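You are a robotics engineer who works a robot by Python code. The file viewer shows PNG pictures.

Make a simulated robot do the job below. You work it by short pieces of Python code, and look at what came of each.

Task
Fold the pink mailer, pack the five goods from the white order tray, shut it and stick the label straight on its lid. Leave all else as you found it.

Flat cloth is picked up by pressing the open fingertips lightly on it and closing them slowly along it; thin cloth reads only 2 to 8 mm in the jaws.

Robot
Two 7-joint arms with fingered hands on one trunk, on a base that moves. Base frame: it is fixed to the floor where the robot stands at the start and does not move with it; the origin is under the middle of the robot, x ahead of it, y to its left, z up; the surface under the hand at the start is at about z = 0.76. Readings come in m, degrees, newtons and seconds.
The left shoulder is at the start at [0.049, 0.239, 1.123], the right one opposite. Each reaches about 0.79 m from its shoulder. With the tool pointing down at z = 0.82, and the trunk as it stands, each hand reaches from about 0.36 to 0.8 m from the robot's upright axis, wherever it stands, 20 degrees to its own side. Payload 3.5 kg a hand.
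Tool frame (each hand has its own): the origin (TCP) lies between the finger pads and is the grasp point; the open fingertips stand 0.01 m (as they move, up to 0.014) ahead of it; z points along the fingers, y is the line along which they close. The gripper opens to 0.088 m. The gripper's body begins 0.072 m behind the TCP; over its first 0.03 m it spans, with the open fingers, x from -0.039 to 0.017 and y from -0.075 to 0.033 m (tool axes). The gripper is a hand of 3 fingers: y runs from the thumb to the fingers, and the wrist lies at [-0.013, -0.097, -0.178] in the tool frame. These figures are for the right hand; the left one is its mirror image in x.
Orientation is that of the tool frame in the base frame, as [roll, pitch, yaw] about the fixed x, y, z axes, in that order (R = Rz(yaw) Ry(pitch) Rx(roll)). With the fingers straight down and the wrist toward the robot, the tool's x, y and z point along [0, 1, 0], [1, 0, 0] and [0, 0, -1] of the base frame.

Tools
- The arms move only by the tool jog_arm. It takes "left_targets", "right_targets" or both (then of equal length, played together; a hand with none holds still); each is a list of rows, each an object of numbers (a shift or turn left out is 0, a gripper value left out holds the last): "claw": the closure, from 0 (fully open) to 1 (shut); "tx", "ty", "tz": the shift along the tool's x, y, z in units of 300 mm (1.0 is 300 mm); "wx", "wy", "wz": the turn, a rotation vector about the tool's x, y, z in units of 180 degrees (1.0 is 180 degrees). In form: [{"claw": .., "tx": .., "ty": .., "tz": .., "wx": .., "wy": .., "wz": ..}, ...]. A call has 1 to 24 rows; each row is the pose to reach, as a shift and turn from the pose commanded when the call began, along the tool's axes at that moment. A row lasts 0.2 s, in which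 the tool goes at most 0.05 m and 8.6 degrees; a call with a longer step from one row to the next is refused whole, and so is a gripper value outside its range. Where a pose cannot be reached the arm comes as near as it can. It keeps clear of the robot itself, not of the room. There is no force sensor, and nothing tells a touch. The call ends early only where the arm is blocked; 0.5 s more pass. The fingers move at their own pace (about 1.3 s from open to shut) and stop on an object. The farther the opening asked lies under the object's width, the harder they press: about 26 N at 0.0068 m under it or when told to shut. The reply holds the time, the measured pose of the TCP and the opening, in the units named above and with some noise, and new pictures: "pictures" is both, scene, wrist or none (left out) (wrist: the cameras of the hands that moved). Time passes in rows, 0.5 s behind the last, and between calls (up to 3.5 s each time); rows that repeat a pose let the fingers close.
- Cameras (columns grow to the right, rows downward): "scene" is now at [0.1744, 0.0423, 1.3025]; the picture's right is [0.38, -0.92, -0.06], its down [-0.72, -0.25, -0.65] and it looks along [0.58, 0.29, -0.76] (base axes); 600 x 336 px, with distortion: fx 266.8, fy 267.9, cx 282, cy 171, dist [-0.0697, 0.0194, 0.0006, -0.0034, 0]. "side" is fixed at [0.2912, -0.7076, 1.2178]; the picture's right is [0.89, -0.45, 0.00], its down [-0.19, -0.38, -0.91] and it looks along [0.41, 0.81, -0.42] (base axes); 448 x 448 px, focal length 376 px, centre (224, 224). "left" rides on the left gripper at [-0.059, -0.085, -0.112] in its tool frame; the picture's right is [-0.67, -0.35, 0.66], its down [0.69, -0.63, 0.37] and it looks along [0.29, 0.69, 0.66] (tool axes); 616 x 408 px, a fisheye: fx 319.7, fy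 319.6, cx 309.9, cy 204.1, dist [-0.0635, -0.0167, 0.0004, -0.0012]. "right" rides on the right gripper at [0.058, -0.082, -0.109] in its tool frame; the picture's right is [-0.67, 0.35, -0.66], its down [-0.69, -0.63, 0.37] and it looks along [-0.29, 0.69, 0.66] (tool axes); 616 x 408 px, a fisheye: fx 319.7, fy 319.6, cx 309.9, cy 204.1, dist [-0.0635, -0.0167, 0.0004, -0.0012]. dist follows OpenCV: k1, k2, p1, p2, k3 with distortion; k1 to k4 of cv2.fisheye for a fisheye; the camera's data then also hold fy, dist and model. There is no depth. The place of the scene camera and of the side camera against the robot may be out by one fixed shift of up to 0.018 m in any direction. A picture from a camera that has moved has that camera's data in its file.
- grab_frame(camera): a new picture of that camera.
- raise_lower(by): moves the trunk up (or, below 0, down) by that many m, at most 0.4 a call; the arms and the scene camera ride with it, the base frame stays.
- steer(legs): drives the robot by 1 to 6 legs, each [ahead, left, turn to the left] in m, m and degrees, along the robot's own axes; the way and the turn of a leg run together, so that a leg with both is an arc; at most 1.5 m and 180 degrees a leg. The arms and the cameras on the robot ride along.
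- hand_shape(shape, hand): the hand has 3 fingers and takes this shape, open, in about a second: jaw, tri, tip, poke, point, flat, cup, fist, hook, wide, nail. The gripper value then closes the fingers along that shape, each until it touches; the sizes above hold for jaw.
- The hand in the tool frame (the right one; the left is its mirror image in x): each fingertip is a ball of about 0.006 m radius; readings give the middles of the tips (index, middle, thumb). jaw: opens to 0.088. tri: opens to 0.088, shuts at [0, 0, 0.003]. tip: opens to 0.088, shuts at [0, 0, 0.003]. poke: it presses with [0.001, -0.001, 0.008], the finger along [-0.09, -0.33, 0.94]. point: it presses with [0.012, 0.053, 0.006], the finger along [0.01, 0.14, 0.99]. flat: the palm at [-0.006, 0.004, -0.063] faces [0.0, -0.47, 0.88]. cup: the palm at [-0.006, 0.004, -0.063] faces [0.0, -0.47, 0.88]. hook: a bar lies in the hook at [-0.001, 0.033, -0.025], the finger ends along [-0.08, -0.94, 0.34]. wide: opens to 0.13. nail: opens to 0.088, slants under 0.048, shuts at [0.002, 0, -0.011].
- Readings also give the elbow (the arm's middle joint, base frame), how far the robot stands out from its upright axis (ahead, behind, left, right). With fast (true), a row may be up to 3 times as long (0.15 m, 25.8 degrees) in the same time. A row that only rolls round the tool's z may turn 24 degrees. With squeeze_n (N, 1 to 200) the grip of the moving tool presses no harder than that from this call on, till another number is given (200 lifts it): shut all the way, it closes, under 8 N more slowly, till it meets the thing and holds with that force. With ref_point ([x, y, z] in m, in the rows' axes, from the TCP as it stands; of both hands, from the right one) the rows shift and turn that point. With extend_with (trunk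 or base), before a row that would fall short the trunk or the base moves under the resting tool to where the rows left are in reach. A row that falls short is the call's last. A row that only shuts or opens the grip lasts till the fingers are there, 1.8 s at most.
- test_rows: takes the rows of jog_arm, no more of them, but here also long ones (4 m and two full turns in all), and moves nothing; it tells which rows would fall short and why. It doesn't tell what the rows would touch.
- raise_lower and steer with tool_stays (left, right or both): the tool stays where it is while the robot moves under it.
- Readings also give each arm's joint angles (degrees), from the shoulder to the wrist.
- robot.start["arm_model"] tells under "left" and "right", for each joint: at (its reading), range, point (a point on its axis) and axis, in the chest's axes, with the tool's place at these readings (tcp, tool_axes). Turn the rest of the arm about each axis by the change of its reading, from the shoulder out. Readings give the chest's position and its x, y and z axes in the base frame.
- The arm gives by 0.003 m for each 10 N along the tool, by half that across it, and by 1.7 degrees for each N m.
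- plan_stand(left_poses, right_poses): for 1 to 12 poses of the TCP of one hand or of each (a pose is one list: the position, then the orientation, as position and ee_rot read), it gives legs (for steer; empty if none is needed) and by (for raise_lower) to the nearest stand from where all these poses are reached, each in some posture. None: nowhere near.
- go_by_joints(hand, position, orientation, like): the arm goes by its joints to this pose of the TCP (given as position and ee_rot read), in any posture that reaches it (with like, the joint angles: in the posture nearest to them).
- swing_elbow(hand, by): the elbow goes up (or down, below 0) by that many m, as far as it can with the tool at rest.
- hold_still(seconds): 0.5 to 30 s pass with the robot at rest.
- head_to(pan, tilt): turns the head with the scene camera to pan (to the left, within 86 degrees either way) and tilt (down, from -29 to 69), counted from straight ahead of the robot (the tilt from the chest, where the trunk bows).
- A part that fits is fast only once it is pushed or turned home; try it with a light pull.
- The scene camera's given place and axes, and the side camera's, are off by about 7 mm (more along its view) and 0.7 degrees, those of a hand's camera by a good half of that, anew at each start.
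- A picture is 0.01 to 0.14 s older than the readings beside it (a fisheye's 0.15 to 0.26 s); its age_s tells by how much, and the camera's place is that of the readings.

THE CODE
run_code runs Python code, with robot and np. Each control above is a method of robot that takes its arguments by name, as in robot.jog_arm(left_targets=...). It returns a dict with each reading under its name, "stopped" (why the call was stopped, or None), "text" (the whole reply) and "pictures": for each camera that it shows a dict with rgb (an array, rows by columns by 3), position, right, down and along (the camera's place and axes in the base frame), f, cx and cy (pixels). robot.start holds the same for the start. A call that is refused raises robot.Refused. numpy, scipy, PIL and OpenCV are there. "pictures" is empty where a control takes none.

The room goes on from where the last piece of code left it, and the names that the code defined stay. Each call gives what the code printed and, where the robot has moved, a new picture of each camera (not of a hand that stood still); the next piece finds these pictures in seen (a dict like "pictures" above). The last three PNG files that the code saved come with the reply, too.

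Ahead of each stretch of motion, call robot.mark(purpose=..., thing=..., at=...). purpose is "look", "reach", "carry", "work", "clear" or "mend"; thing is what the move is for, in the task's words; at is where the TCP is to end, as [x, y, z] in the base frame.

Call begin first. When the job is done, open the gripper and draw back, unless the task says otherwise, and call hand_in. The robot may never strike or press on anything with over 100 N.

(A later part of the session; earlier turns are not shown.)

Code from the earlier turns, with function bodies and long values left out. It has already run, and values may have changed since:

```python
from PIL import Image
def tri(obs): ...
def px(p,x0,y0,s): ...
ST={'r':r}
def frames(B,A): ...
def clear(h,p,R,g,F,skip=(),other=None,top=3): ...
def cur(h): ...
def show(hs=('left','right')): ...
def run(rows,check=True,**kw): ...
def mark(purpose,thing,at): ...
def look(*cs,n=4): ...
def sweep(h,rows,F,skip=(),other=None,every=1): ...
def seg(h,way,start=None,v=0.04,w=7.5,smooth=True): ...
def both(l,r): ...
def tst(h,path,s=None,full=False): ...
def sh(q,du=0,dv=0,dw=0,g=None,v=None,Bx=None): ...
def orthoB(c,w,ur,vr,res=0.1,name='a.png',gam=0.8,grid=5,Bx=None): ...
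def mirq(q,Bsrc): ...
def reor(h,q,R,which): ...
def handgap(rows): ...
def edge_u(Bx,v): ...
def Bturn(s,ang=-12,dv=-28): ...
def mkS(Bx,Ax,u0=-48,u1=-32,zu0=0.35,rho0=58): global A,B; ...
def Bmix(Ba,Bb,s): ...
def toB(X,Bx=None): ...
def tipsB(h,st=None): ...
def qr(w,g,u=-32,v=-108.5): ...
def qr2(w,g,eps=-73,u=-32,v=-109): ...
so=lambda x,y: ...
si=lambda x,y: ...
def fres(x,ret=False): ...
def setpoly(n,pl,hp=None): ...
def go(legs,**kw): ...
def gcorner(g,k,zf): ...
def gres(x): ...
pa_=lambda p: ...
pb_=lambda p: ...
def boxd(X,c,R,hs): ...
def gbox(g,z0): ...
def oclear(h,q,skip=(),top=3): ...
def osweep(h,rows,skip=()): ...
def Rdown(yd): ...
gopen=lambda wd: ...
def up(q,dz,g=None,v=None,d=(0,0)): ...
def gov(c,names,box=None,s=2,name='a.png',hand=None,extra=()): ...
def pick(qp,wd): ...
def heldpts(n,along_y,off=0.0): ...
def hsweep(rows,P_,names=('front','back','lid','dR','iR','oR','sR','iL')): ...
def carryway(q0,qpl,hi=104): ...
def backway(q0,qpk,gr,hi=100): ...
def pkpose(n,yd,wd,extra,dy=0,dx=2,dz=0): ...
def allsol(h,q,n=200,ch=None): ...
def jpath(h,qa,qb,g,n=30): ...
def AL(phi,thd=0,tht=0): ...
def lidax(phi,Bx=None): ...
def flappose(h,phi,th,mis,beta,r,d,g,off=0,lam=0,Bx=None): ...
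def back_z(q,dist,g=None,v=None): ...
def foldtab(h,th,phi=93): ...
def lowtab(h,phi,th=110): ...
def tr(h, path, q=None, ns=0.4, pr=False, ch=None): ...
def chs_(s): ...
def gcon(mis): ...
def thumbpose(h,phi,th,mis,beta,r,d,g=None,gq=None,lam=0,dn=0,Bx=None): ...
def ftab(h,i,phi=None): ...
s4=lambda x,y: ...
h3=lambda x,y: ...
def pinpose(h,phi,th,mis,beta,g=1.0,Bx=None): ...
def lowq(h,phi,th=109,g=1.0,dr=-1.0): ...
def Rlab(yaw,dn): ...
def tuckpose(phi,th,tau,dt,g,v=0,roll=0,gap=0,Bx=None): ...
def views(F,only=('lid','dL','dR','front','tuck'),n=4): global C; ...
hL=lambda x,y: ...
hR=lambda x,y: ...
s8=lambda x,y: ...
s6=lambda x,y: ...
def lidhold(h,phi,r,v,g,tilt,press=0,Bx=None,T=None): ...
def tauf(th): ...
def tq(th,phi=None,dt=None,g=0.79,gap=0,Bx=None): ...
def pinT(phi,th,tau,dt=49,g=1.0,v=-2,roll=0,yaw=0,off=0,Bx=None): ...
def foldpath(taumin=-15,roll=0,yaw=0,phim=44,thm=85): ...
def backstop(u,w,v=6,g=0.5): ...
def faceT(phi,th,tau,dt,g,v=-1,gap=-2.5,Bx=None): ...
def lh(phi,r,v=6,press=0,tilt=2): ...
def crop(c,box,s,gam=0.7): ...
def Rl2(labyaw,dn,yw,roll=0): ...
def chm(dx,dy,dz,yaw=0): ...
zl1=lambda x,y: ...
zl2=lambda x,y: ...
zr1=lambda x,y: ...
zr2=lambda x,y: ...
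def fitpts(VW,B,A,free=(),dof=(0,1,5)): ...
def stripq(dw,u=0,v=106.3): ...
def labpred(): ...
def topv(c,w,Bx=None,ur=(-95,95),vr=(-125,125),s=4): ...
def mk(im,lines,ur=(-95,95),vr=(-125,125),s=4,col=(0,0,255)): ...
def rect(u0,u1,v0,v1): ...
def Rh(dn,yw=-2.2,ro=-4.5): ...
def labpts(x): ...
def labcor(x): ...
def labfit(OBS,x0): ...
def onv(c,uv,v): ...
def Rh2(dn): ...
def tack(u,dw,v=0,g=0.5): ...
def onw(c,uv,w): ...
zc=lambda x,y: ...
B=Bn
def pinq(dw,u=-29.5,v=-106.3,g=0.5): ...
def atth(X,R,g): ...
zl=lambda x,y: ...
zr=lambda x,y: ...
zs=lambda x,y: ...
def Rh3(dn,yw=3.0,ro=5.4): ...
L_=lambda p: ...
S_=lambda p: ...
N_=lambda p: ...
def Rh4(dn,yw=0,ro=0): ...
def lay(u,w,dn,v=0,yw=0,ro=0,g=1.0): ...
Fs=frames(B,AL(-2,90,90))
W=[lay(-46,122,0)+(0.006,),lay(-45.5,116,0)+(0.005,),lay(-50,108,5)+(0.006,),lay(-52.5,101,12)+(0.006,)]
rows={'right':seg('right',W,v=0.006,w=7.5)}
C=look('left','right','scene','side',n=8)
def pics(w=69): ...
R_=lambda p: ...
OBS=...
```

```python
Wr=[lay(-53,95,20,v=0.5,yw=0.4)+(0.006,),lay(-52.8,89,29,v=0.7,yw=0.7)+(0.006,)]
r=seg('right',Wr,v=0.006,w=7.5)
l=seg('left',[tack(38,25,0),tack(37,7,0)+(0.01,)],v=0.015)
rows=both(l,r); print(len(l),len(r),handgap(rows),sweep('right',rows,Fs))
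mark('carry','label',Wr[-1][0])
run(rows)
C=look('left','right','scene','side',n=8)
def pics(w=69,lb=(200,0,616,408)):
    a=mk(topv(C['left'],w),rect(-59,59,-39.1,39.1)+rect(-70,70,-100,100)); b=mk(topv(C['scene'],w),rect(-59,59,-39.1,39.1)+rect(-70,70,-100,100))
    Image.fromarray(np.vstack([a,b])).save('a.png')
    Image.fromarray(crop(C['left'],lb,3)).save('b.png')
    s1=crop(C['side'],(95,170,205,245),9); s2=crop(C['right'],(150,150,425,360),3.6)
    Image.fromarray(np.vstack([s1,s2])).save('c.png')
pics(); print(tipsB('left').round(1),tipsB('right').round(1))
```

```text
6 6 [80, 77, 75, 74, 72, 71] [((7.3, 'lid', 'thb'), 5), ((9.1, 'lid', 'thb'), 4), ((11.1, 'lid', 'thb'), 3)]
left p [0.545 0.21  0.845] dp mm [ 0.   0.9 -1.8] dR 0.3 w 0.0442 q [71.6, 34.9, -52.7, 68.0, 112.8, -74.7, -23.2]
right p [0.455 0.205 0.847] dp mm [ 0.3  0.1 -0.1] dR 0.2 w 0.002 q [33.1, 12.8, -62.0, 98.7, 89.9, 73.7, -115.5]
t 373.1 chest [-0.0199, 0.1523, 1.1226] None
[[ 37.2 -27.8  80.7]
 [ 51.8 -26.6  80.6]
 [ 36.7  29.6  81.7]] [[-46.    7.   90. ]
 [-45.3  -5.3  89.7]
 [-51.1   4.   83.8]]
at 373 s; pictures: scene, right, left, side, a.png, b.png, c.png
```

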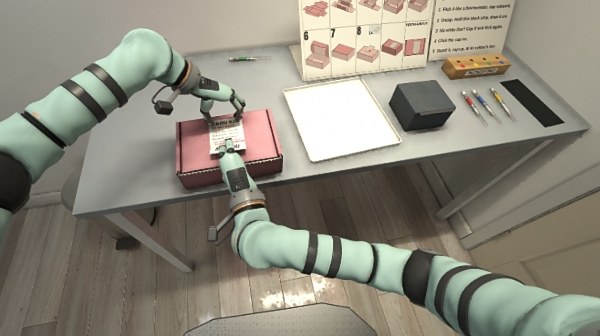

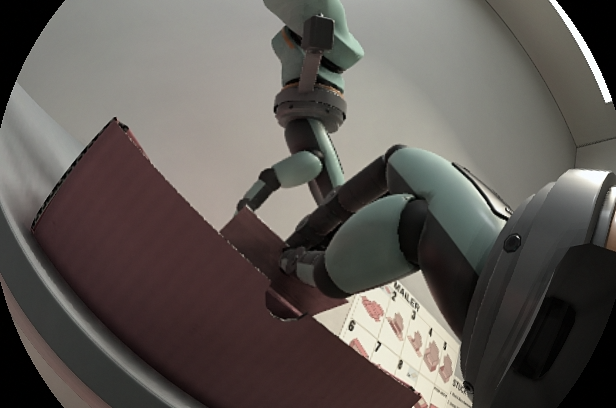

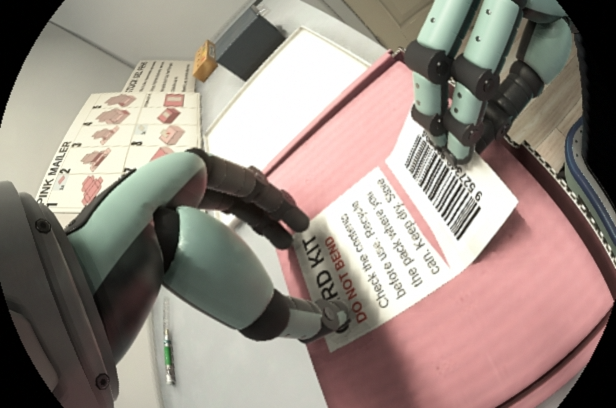

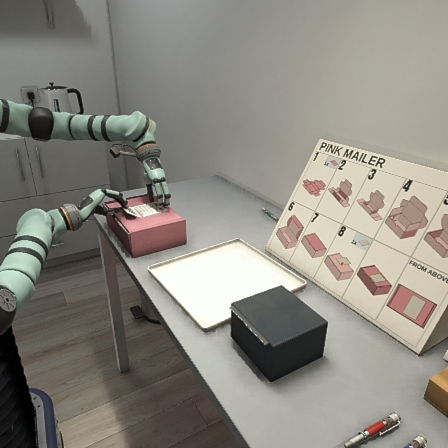

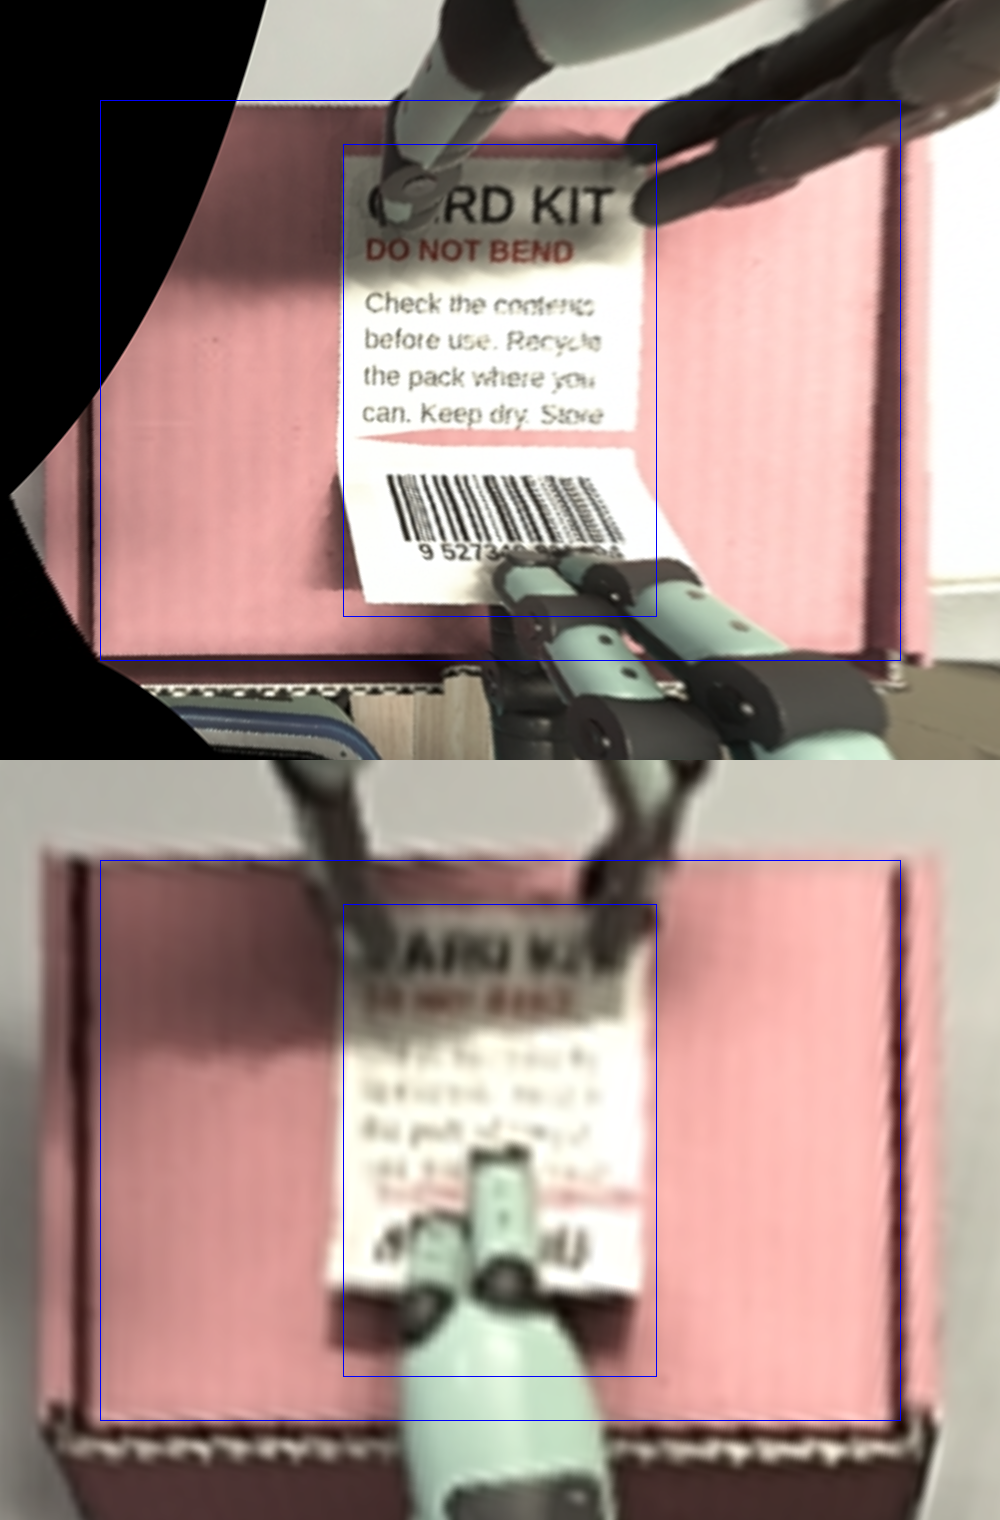

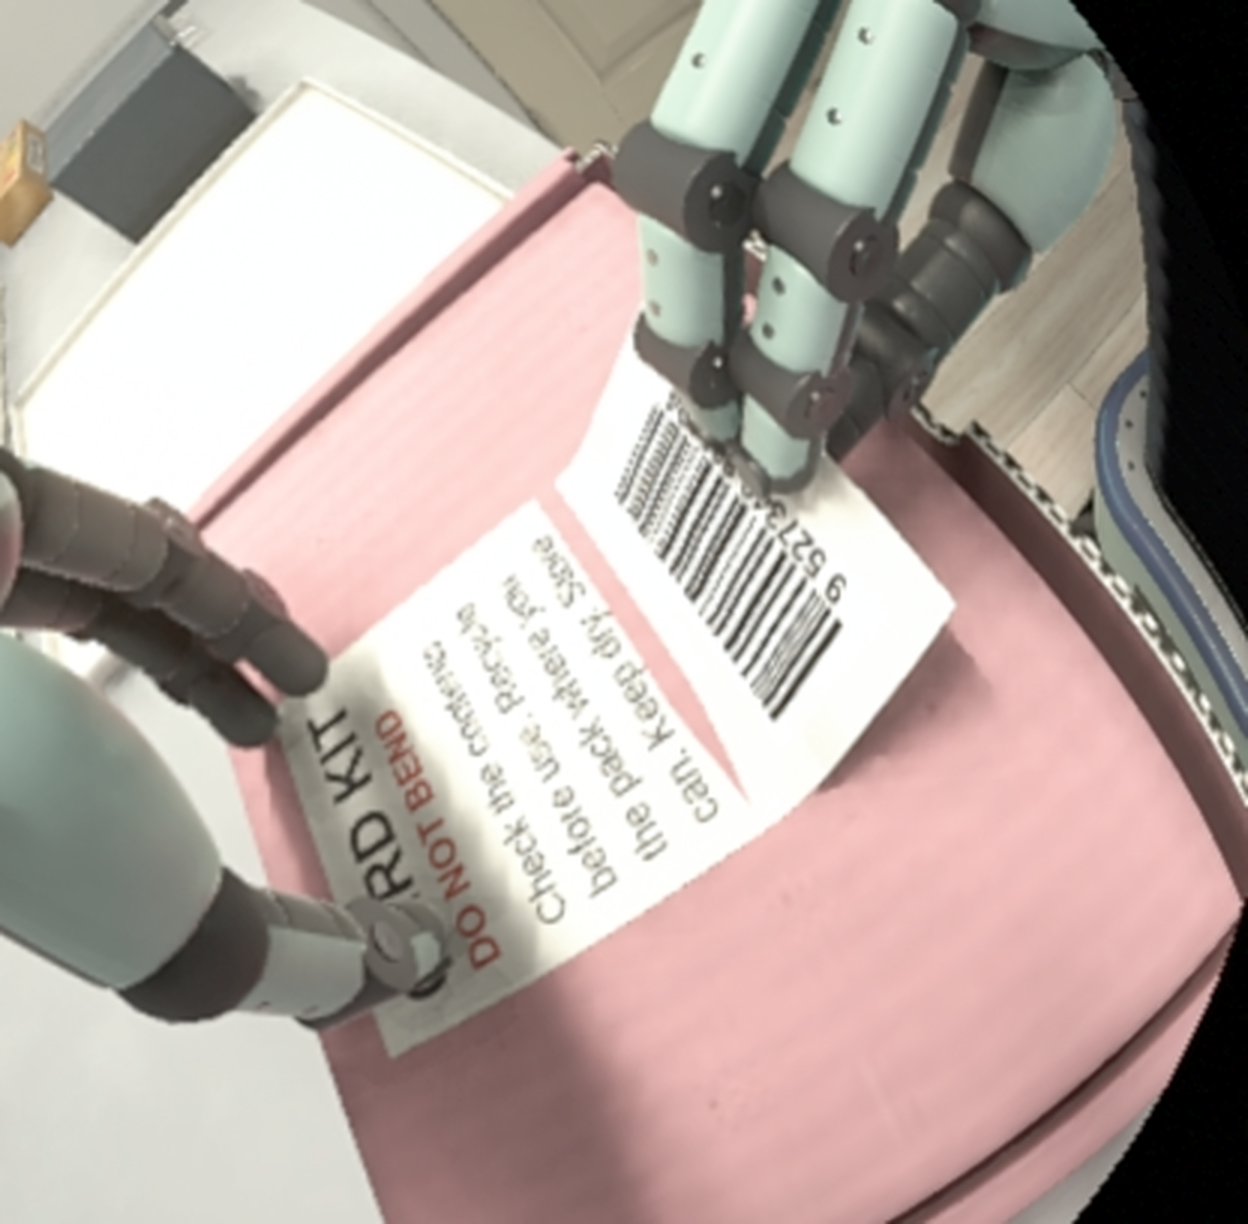

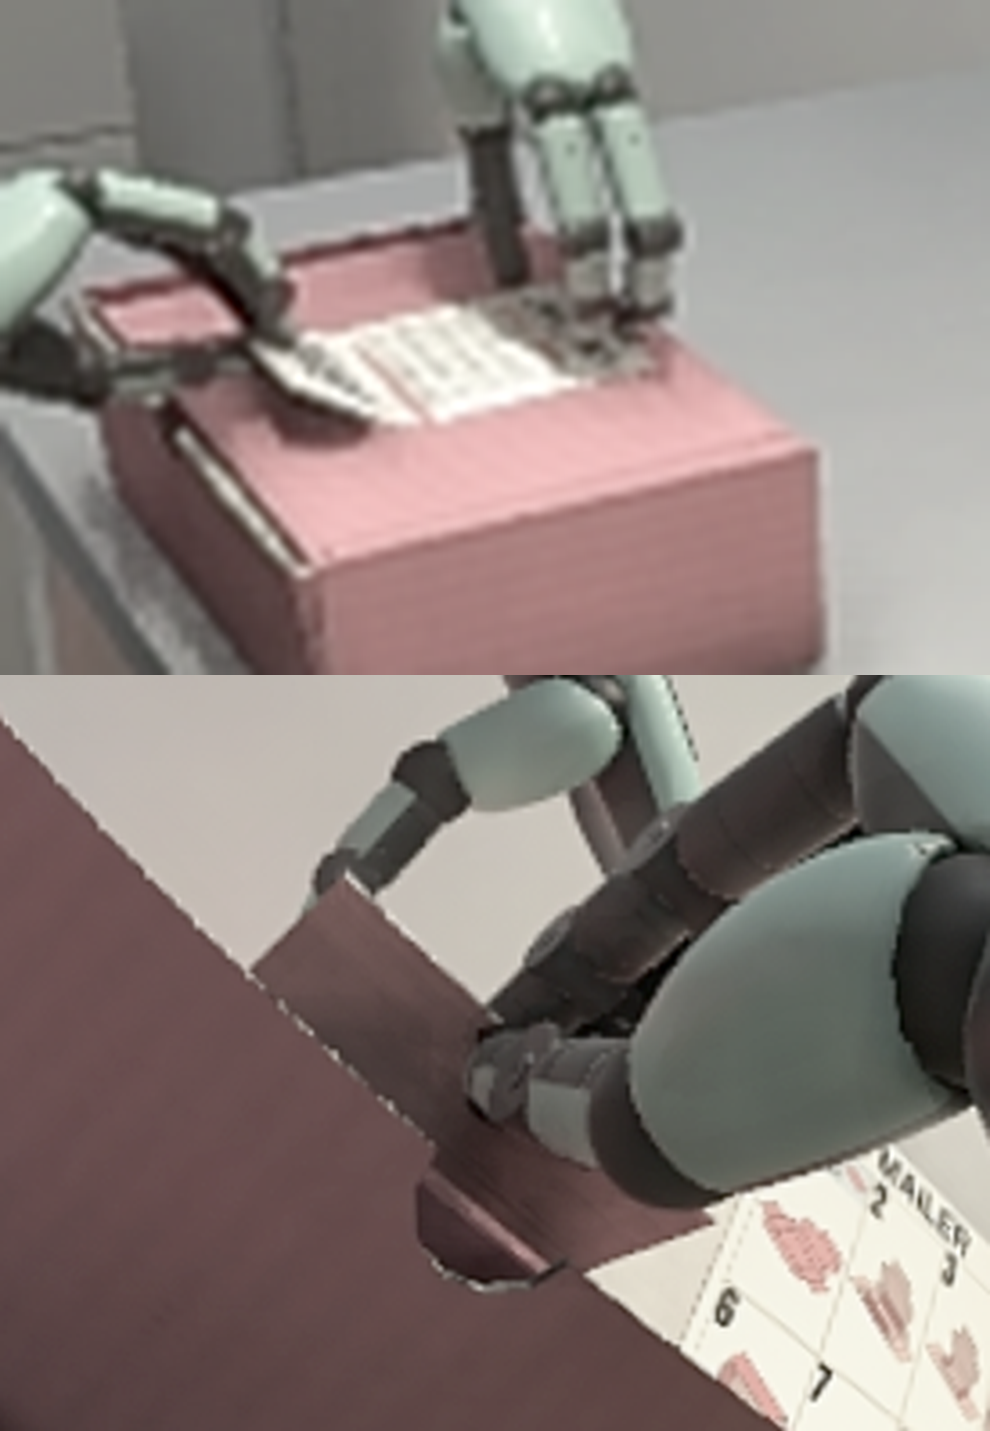

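```python
q=tack(37,-4.5,0)
l=seg('left',[tack(37,0,0)+(0.005,),q+(0.0025,)],v=0.005); l+= [l[-1]]*3
mark('work','label',q[0])
run({'left':l}); r=robot.hold_still(seconds=0.6); ST['r']=r; show()
print(tipsB('left').round(1),tipsB('right').round(1))
C=look('left','right','scene','side',n=8); pics()
```

```text
left p [0.546 0.209 0.841] dp mm [0.4 0.3 6. ] dR 0.5 w 0.0442 q [71.3, 34.3, -52.6, 67.2, 112.3, -74.3, -24.1]
t 375.0 chest [-0.0226, 0.1521, 1.1226] None
left p [0.548 0.209 0.841] dp mm [2.5 0.2 5.9] dR 0.6 w 0.0442 q [71.2, 34.4, -52.5, 67.2, 112.2, -74.1, -24.2]
right p [0.453 0.204 0.847] dp mm [-1.3 -1.5 -0.4] dR 0.1 w 0.0019 q [33.3, 12.8, -62.0, 98.3, 90.0, 73.6, -115.2]
t 375.6 chest [-0.0223, 0.1523, 1.1226] None
[[ 39.6 -28.7  76.9]
 [ 53.4 -26.6  77.1]
 [ 39.8  28.8  78.1]] [[-48.1   8.5  88.2]
 [-48.2  -6.2  89.1]
 [-53.    3.5  83.1]]
at 376 s; pictures: scene, left, side, a.png, b.png, c.png
```

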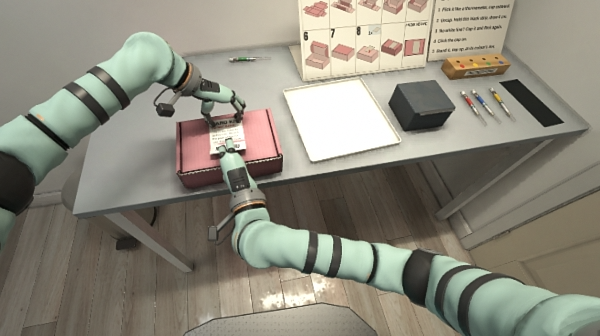

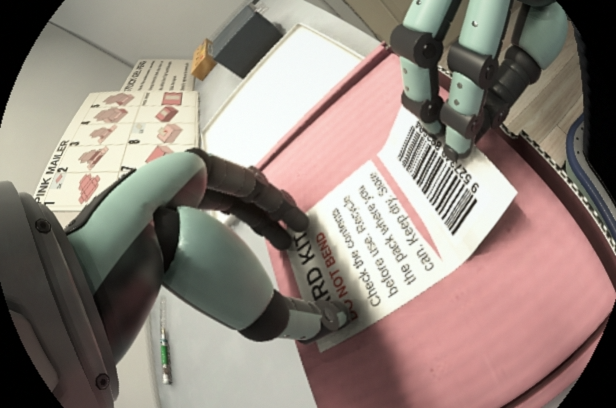

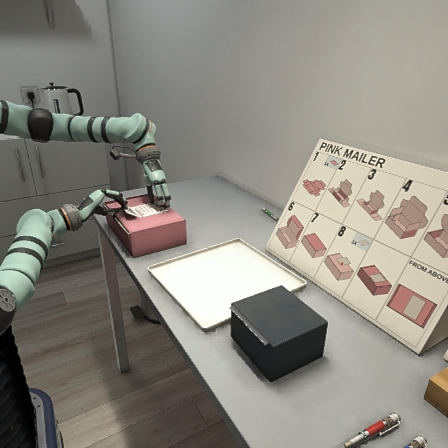

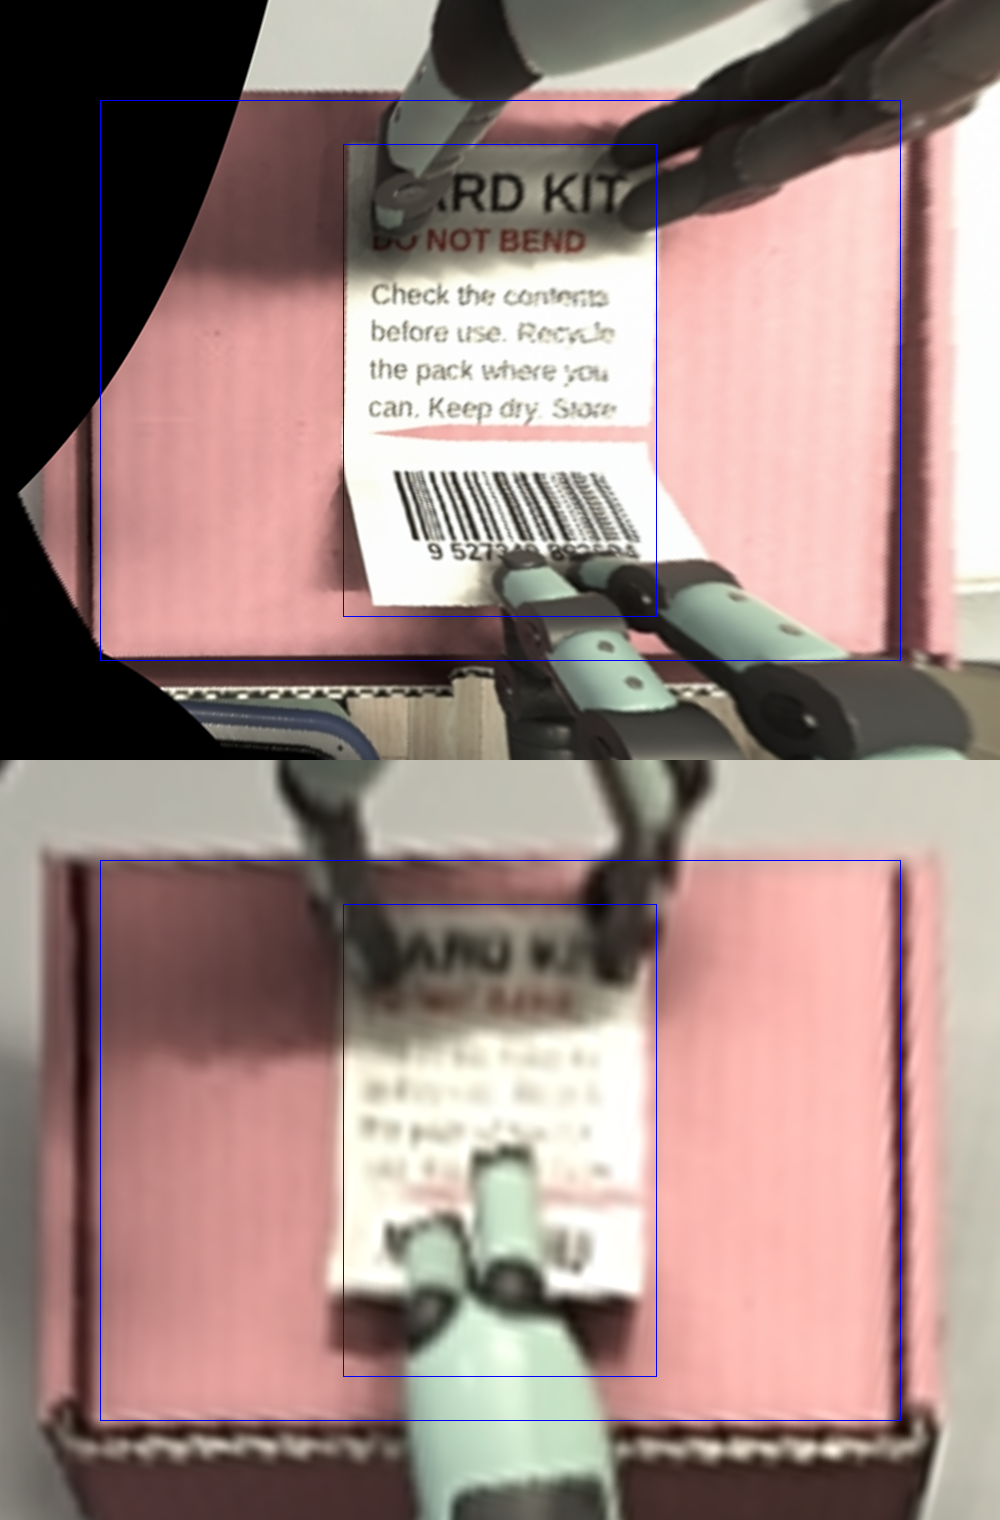

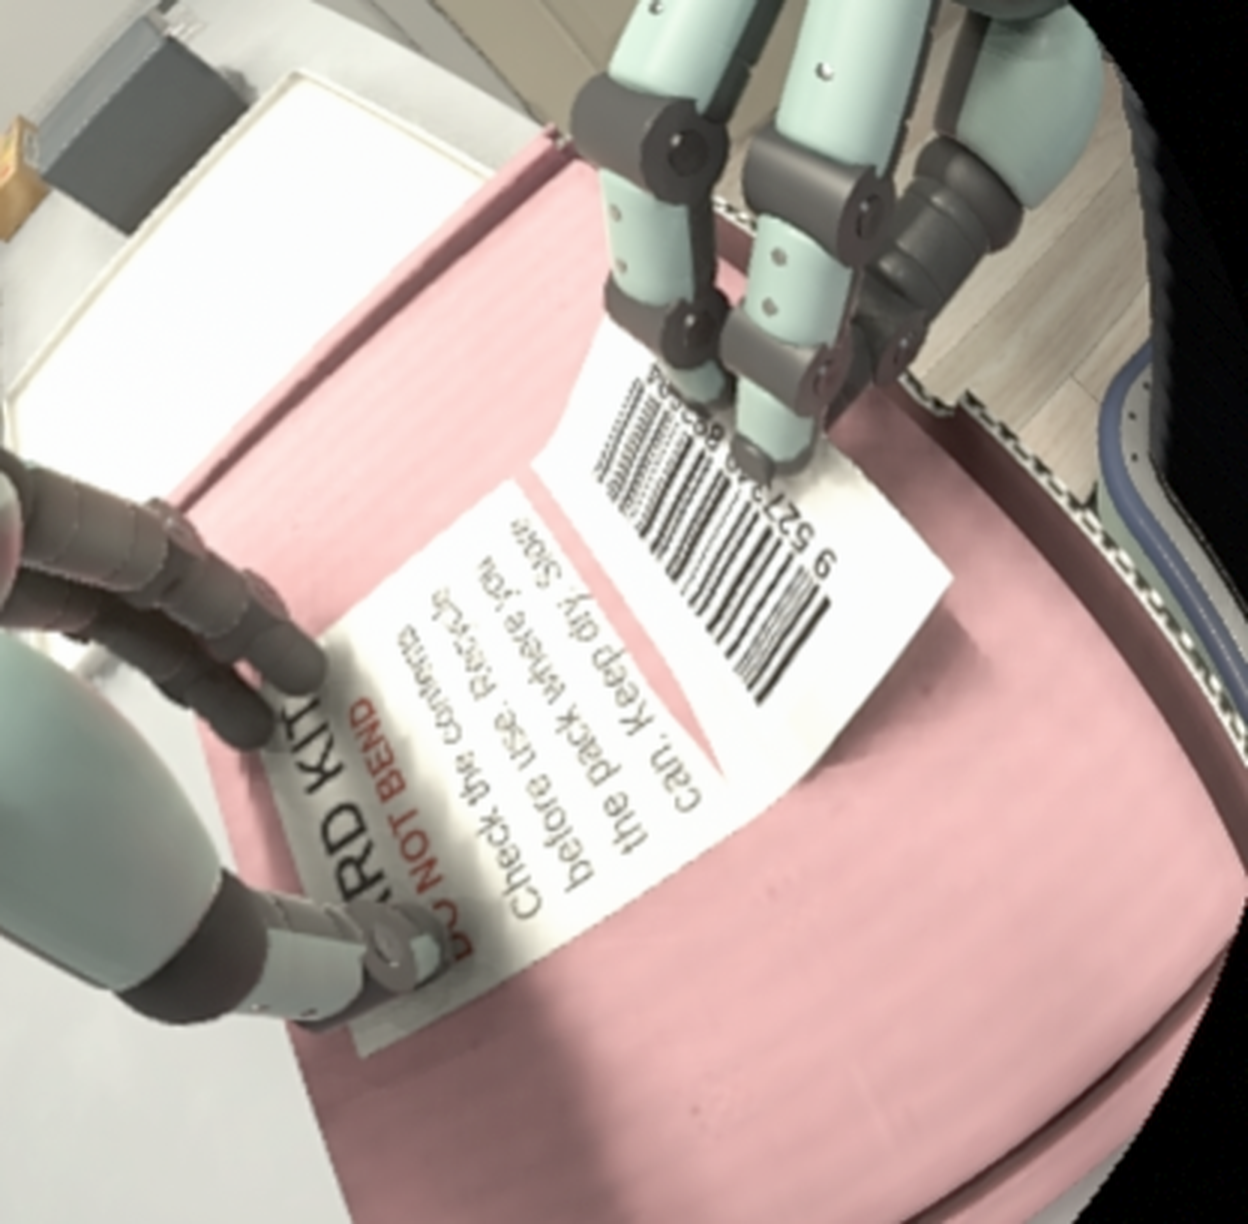

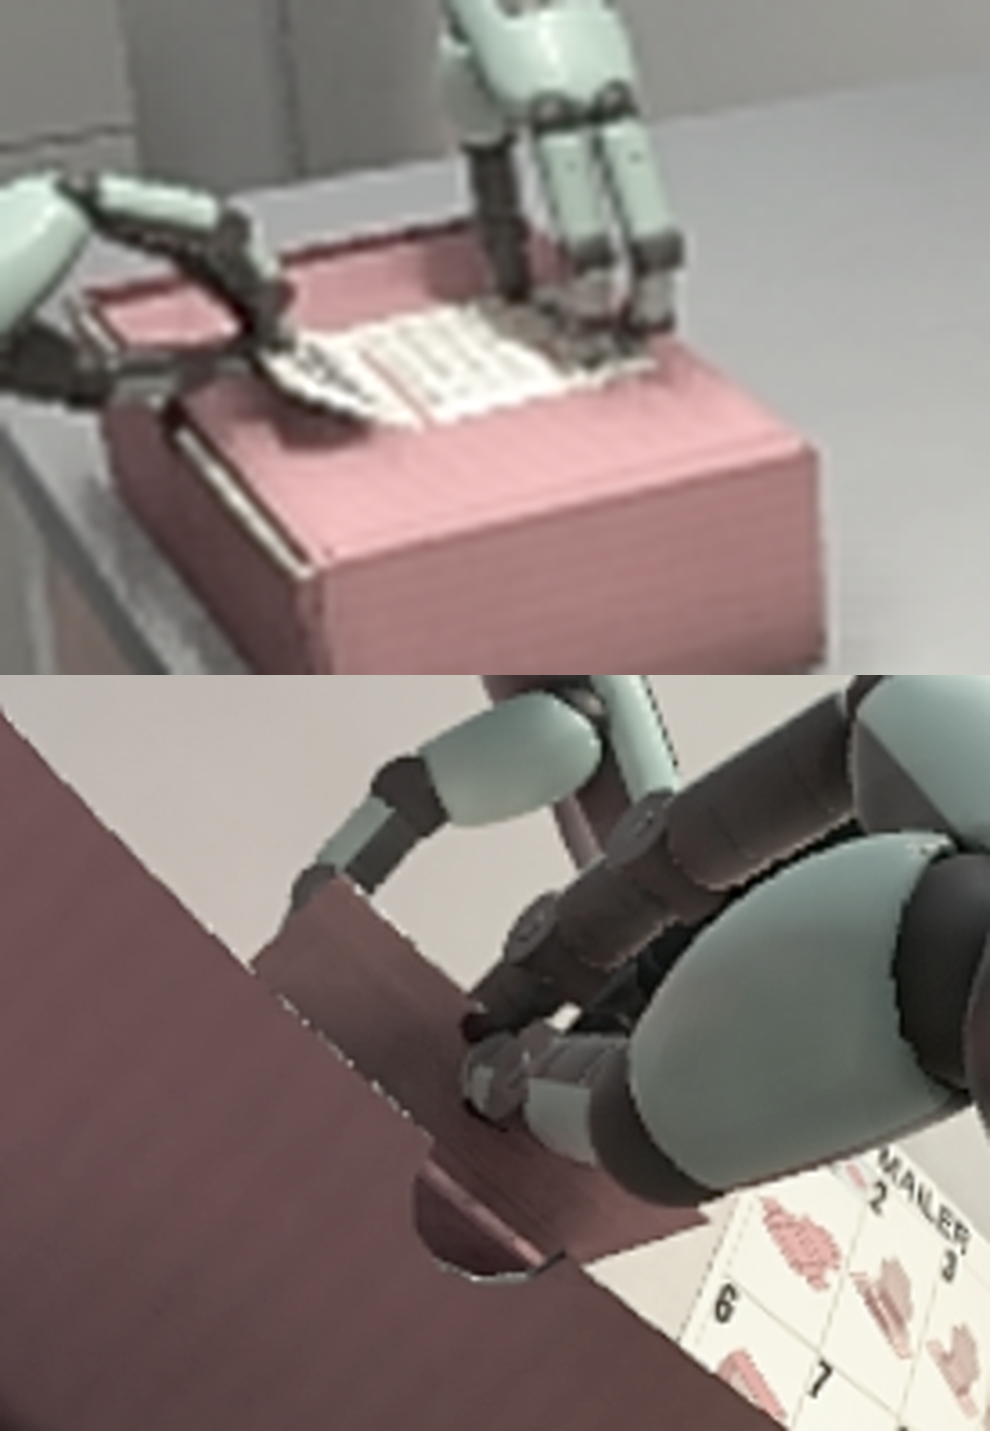

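```python
q=tack(0,-6.3,0)
l=seg('left',[tack(37,3,0)+(0.006,),tack(28,9,0)+(0.012,),tack(6,8,0)+(0.018,),tack(0,1,0)+(0.008,),q+(0.003,)],v=0.01); l+= [l[-1]]*3
print(len(l),handgap(both(l,[cur('right')])))
mark('work','label',q[0])
run({'left':l}); show()
print(tipsB('left').round(1),tipsB('right').round(1))
C=look('left','right','scene','side',n=8); pics()
```

```text
10 [70, 64, 47, 37, 35, 34, 34, 34, 34, 34]
left p [0.509 0.205 0.839] dp mm [ 1.  -1.   5.6] dR 0.5 w 0.0443 q [68.8, 39.5, -55.4, 80.3, 109.0, -70.2, -17.1]
t 378.1 chest [-0.0216, 0.1528, 1.1224] None
left p [0.509 0.205 0.839] dp mm [ 1.  -1.   5.6] dR 0.5 w 0.0443 q [68.8, 39.5, -55.4, 80.3, 109.0, -70.2, -17.1]
right p [0.454 0.205 0.847] dp mm [-0.5 -0.2 -0.2] dR 0.3 w 0.0016 q [33.3, 12.8, -62.0, 98.4, 90.0, 73.6, -115.3]
t 378.1 chest [-0.0216, 0.1528, 1.1224] None
[[  1.  -29.7  74.7]
 [ 14.7 -27.7  74.9]
 [  1.3  29.4  75.2]] [[-46.7   8.   89.9]
 [-45.9  -5.4  89.3]
 [-51.8   2.9  84. ]]
at 378 s; pictures: scene, left, side, a.png, b.png, c.png
```

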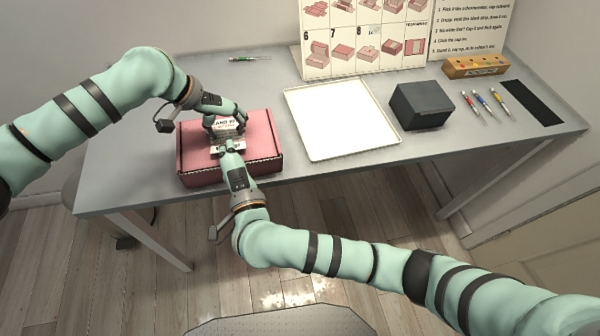

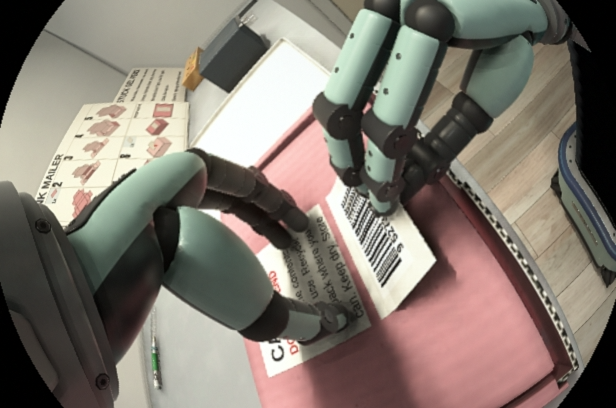

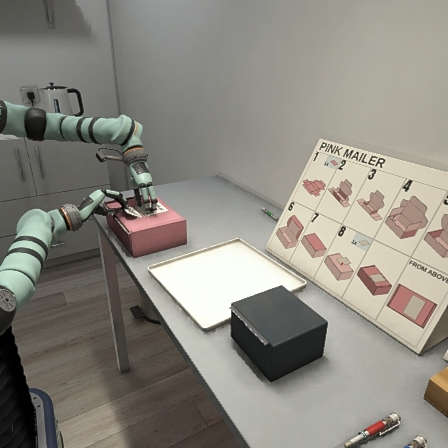

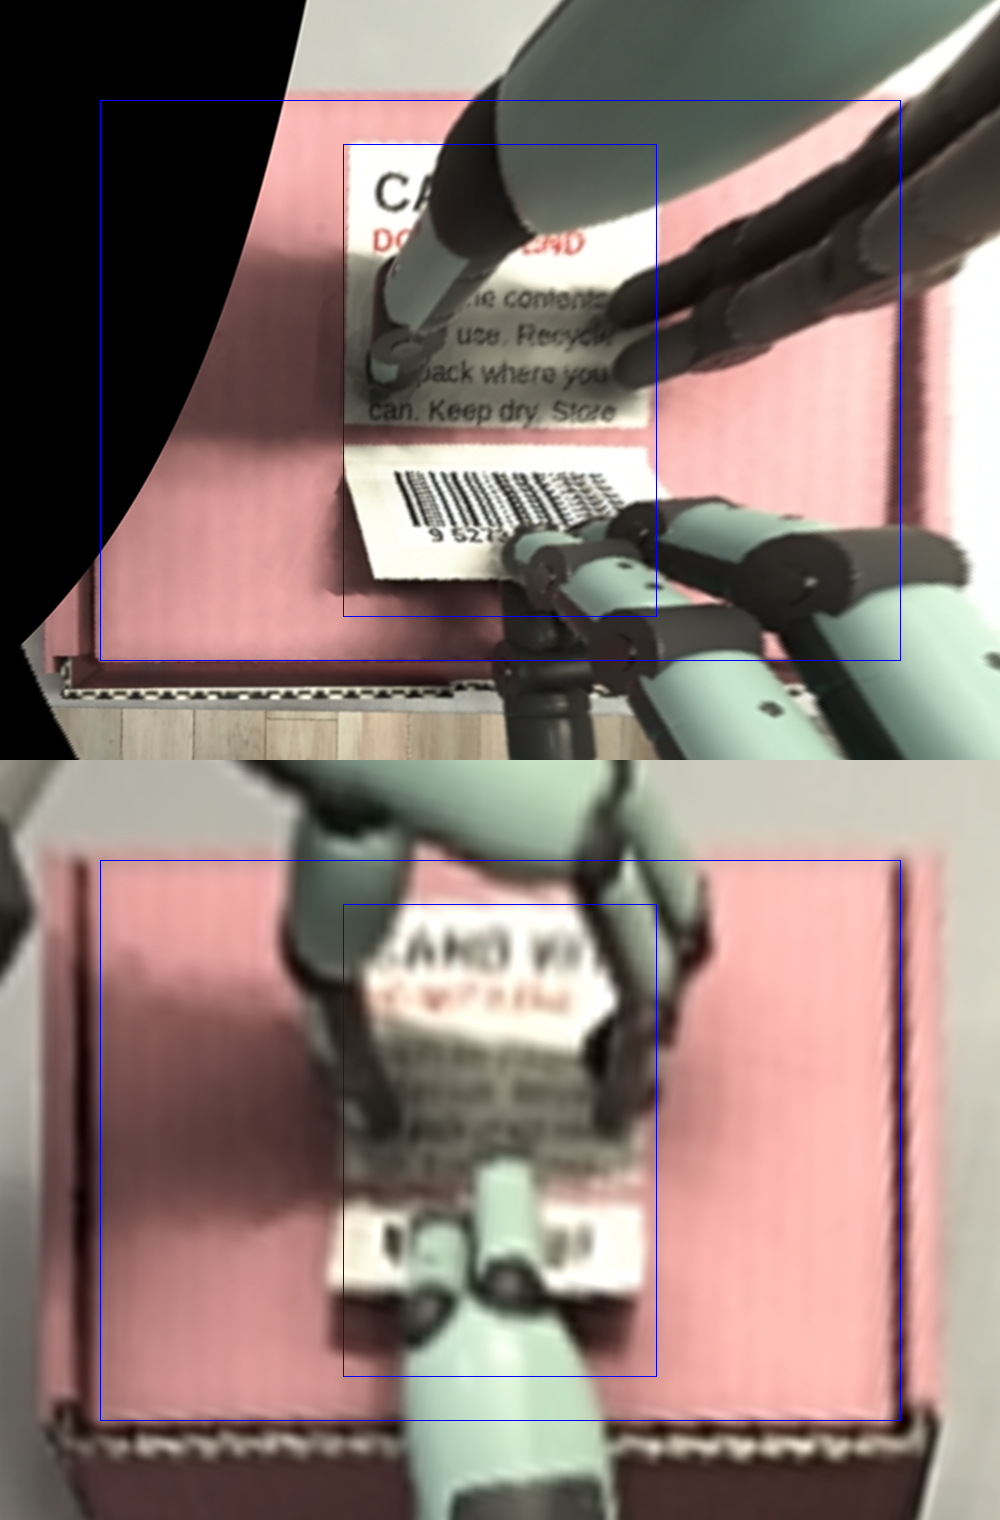

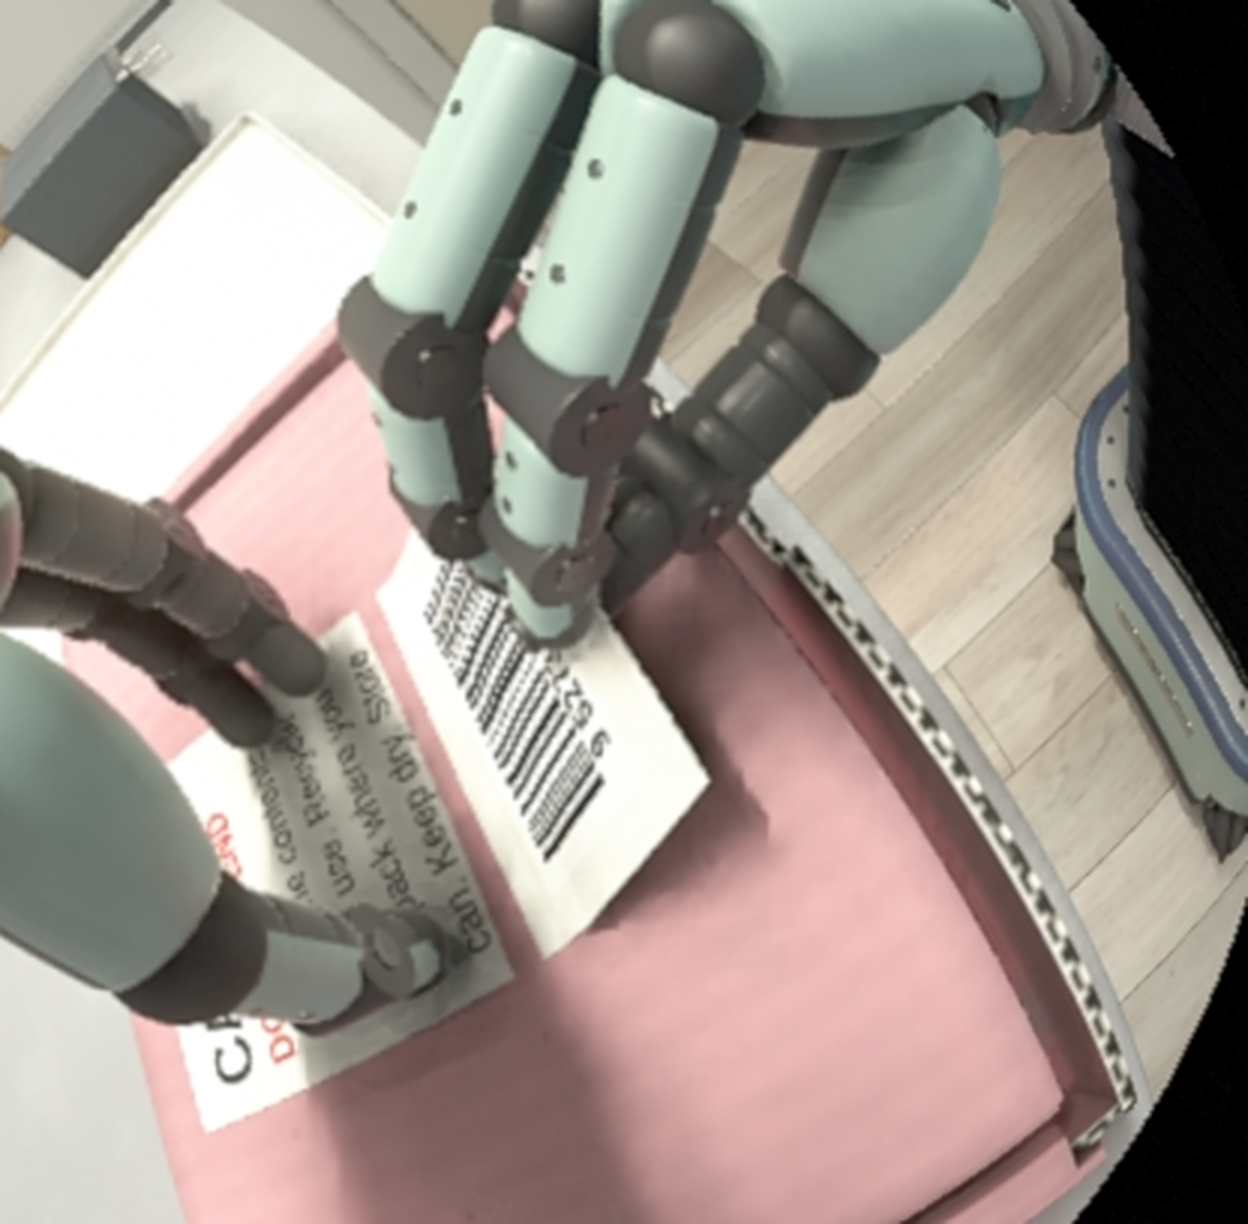

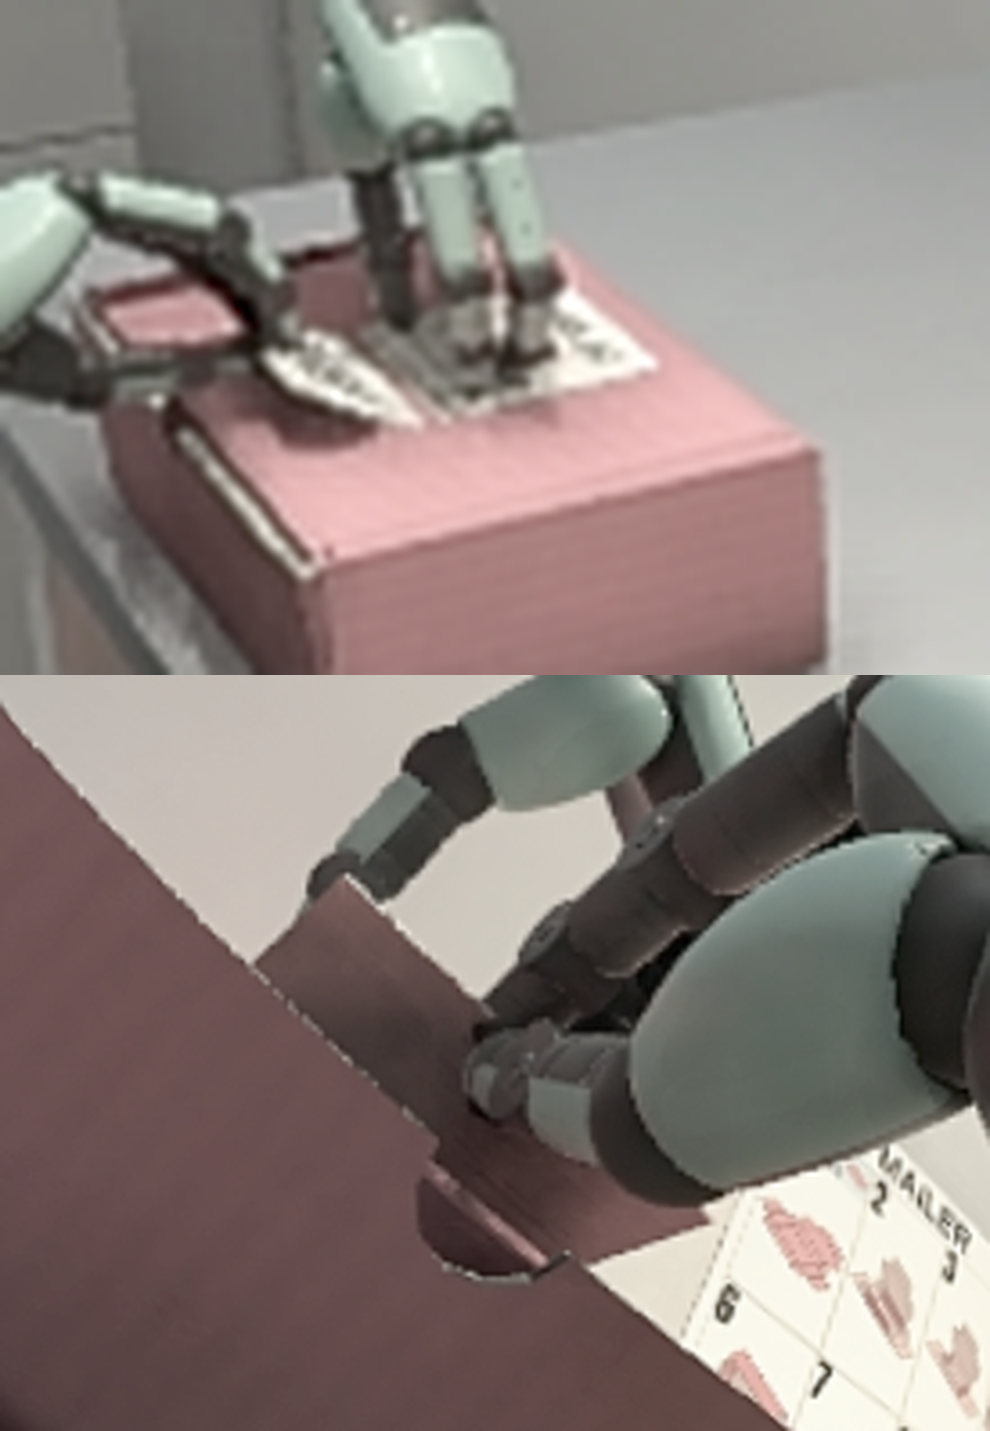

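```python
q0=cur('right')
r=[sh(q0,3,0,4,g=0.87),sh(q0,6,0,8,g=0.75),sh(q0,8,0,11.5,g=0.64),sh(q0,8,0,11.5,g=0.64)]
print([clear('right',*q,Fs,top=2) for q in r], handgap(both([cur('left')],r)))
mark('clear','label',r[-1][0])
run({'right':r}); show()
print(tipsB('left').round(1),tipsB('right').round(1))
C=look('left','right','scene','side',n=8); pics()
```

```text
[[(6.6, 'lid', 'thb'), (10.5, 'front', 'thb')], [(6.2, 'lid', 'thb'), (11.4, 'front', 'thb')], [(5.7, 'lid', 'thb'), (11.4, 'tuck', 'thb')], [(5.7, 'lid', 'thb'), (11.4, 'tuck', 'thb')]] [27, 20, 13, 13]
right p [0.461 0.205 0.859] dp mm [-1.7 -0.7 -0.2] dR 0.3 w 0.0364 q [34.4, 12.6, -60.8, 99.1, 92.2, 73.2, -117.0]
t 379.4 chest [-0.023, 0.1528, 1.1228] None
left p [0.509 0.206 0.84 ] dp mm [0.6 0.6 6.2] dR 0.5 w 0.0434 q [68.8, 39.5, -55.4, 80.2, 109.1, -70.2, -17.2]
right p [0.461 0.205 0.859] dp mm [-1.7 -0.7 -0.2] dR 0.3 w 0.0364 q [34.4, 12.6, -60.8, 99.1, 92.2, 73.2, -117.0]
t 379.4 chest [-0.023, 0.1528, 1.1228] None
[[  0.7 -28.1  75.3]
 [ 14.1 -27.4  76. ]
 [  1.   28.1  75.5]] [[-32.7   9.1 113.8]
 [-32.   -5.  115.4]
 [-56.8   2.8  73.2]]
at 379 s; pictures: scene, right, side, a.png, b.png, c.png
```

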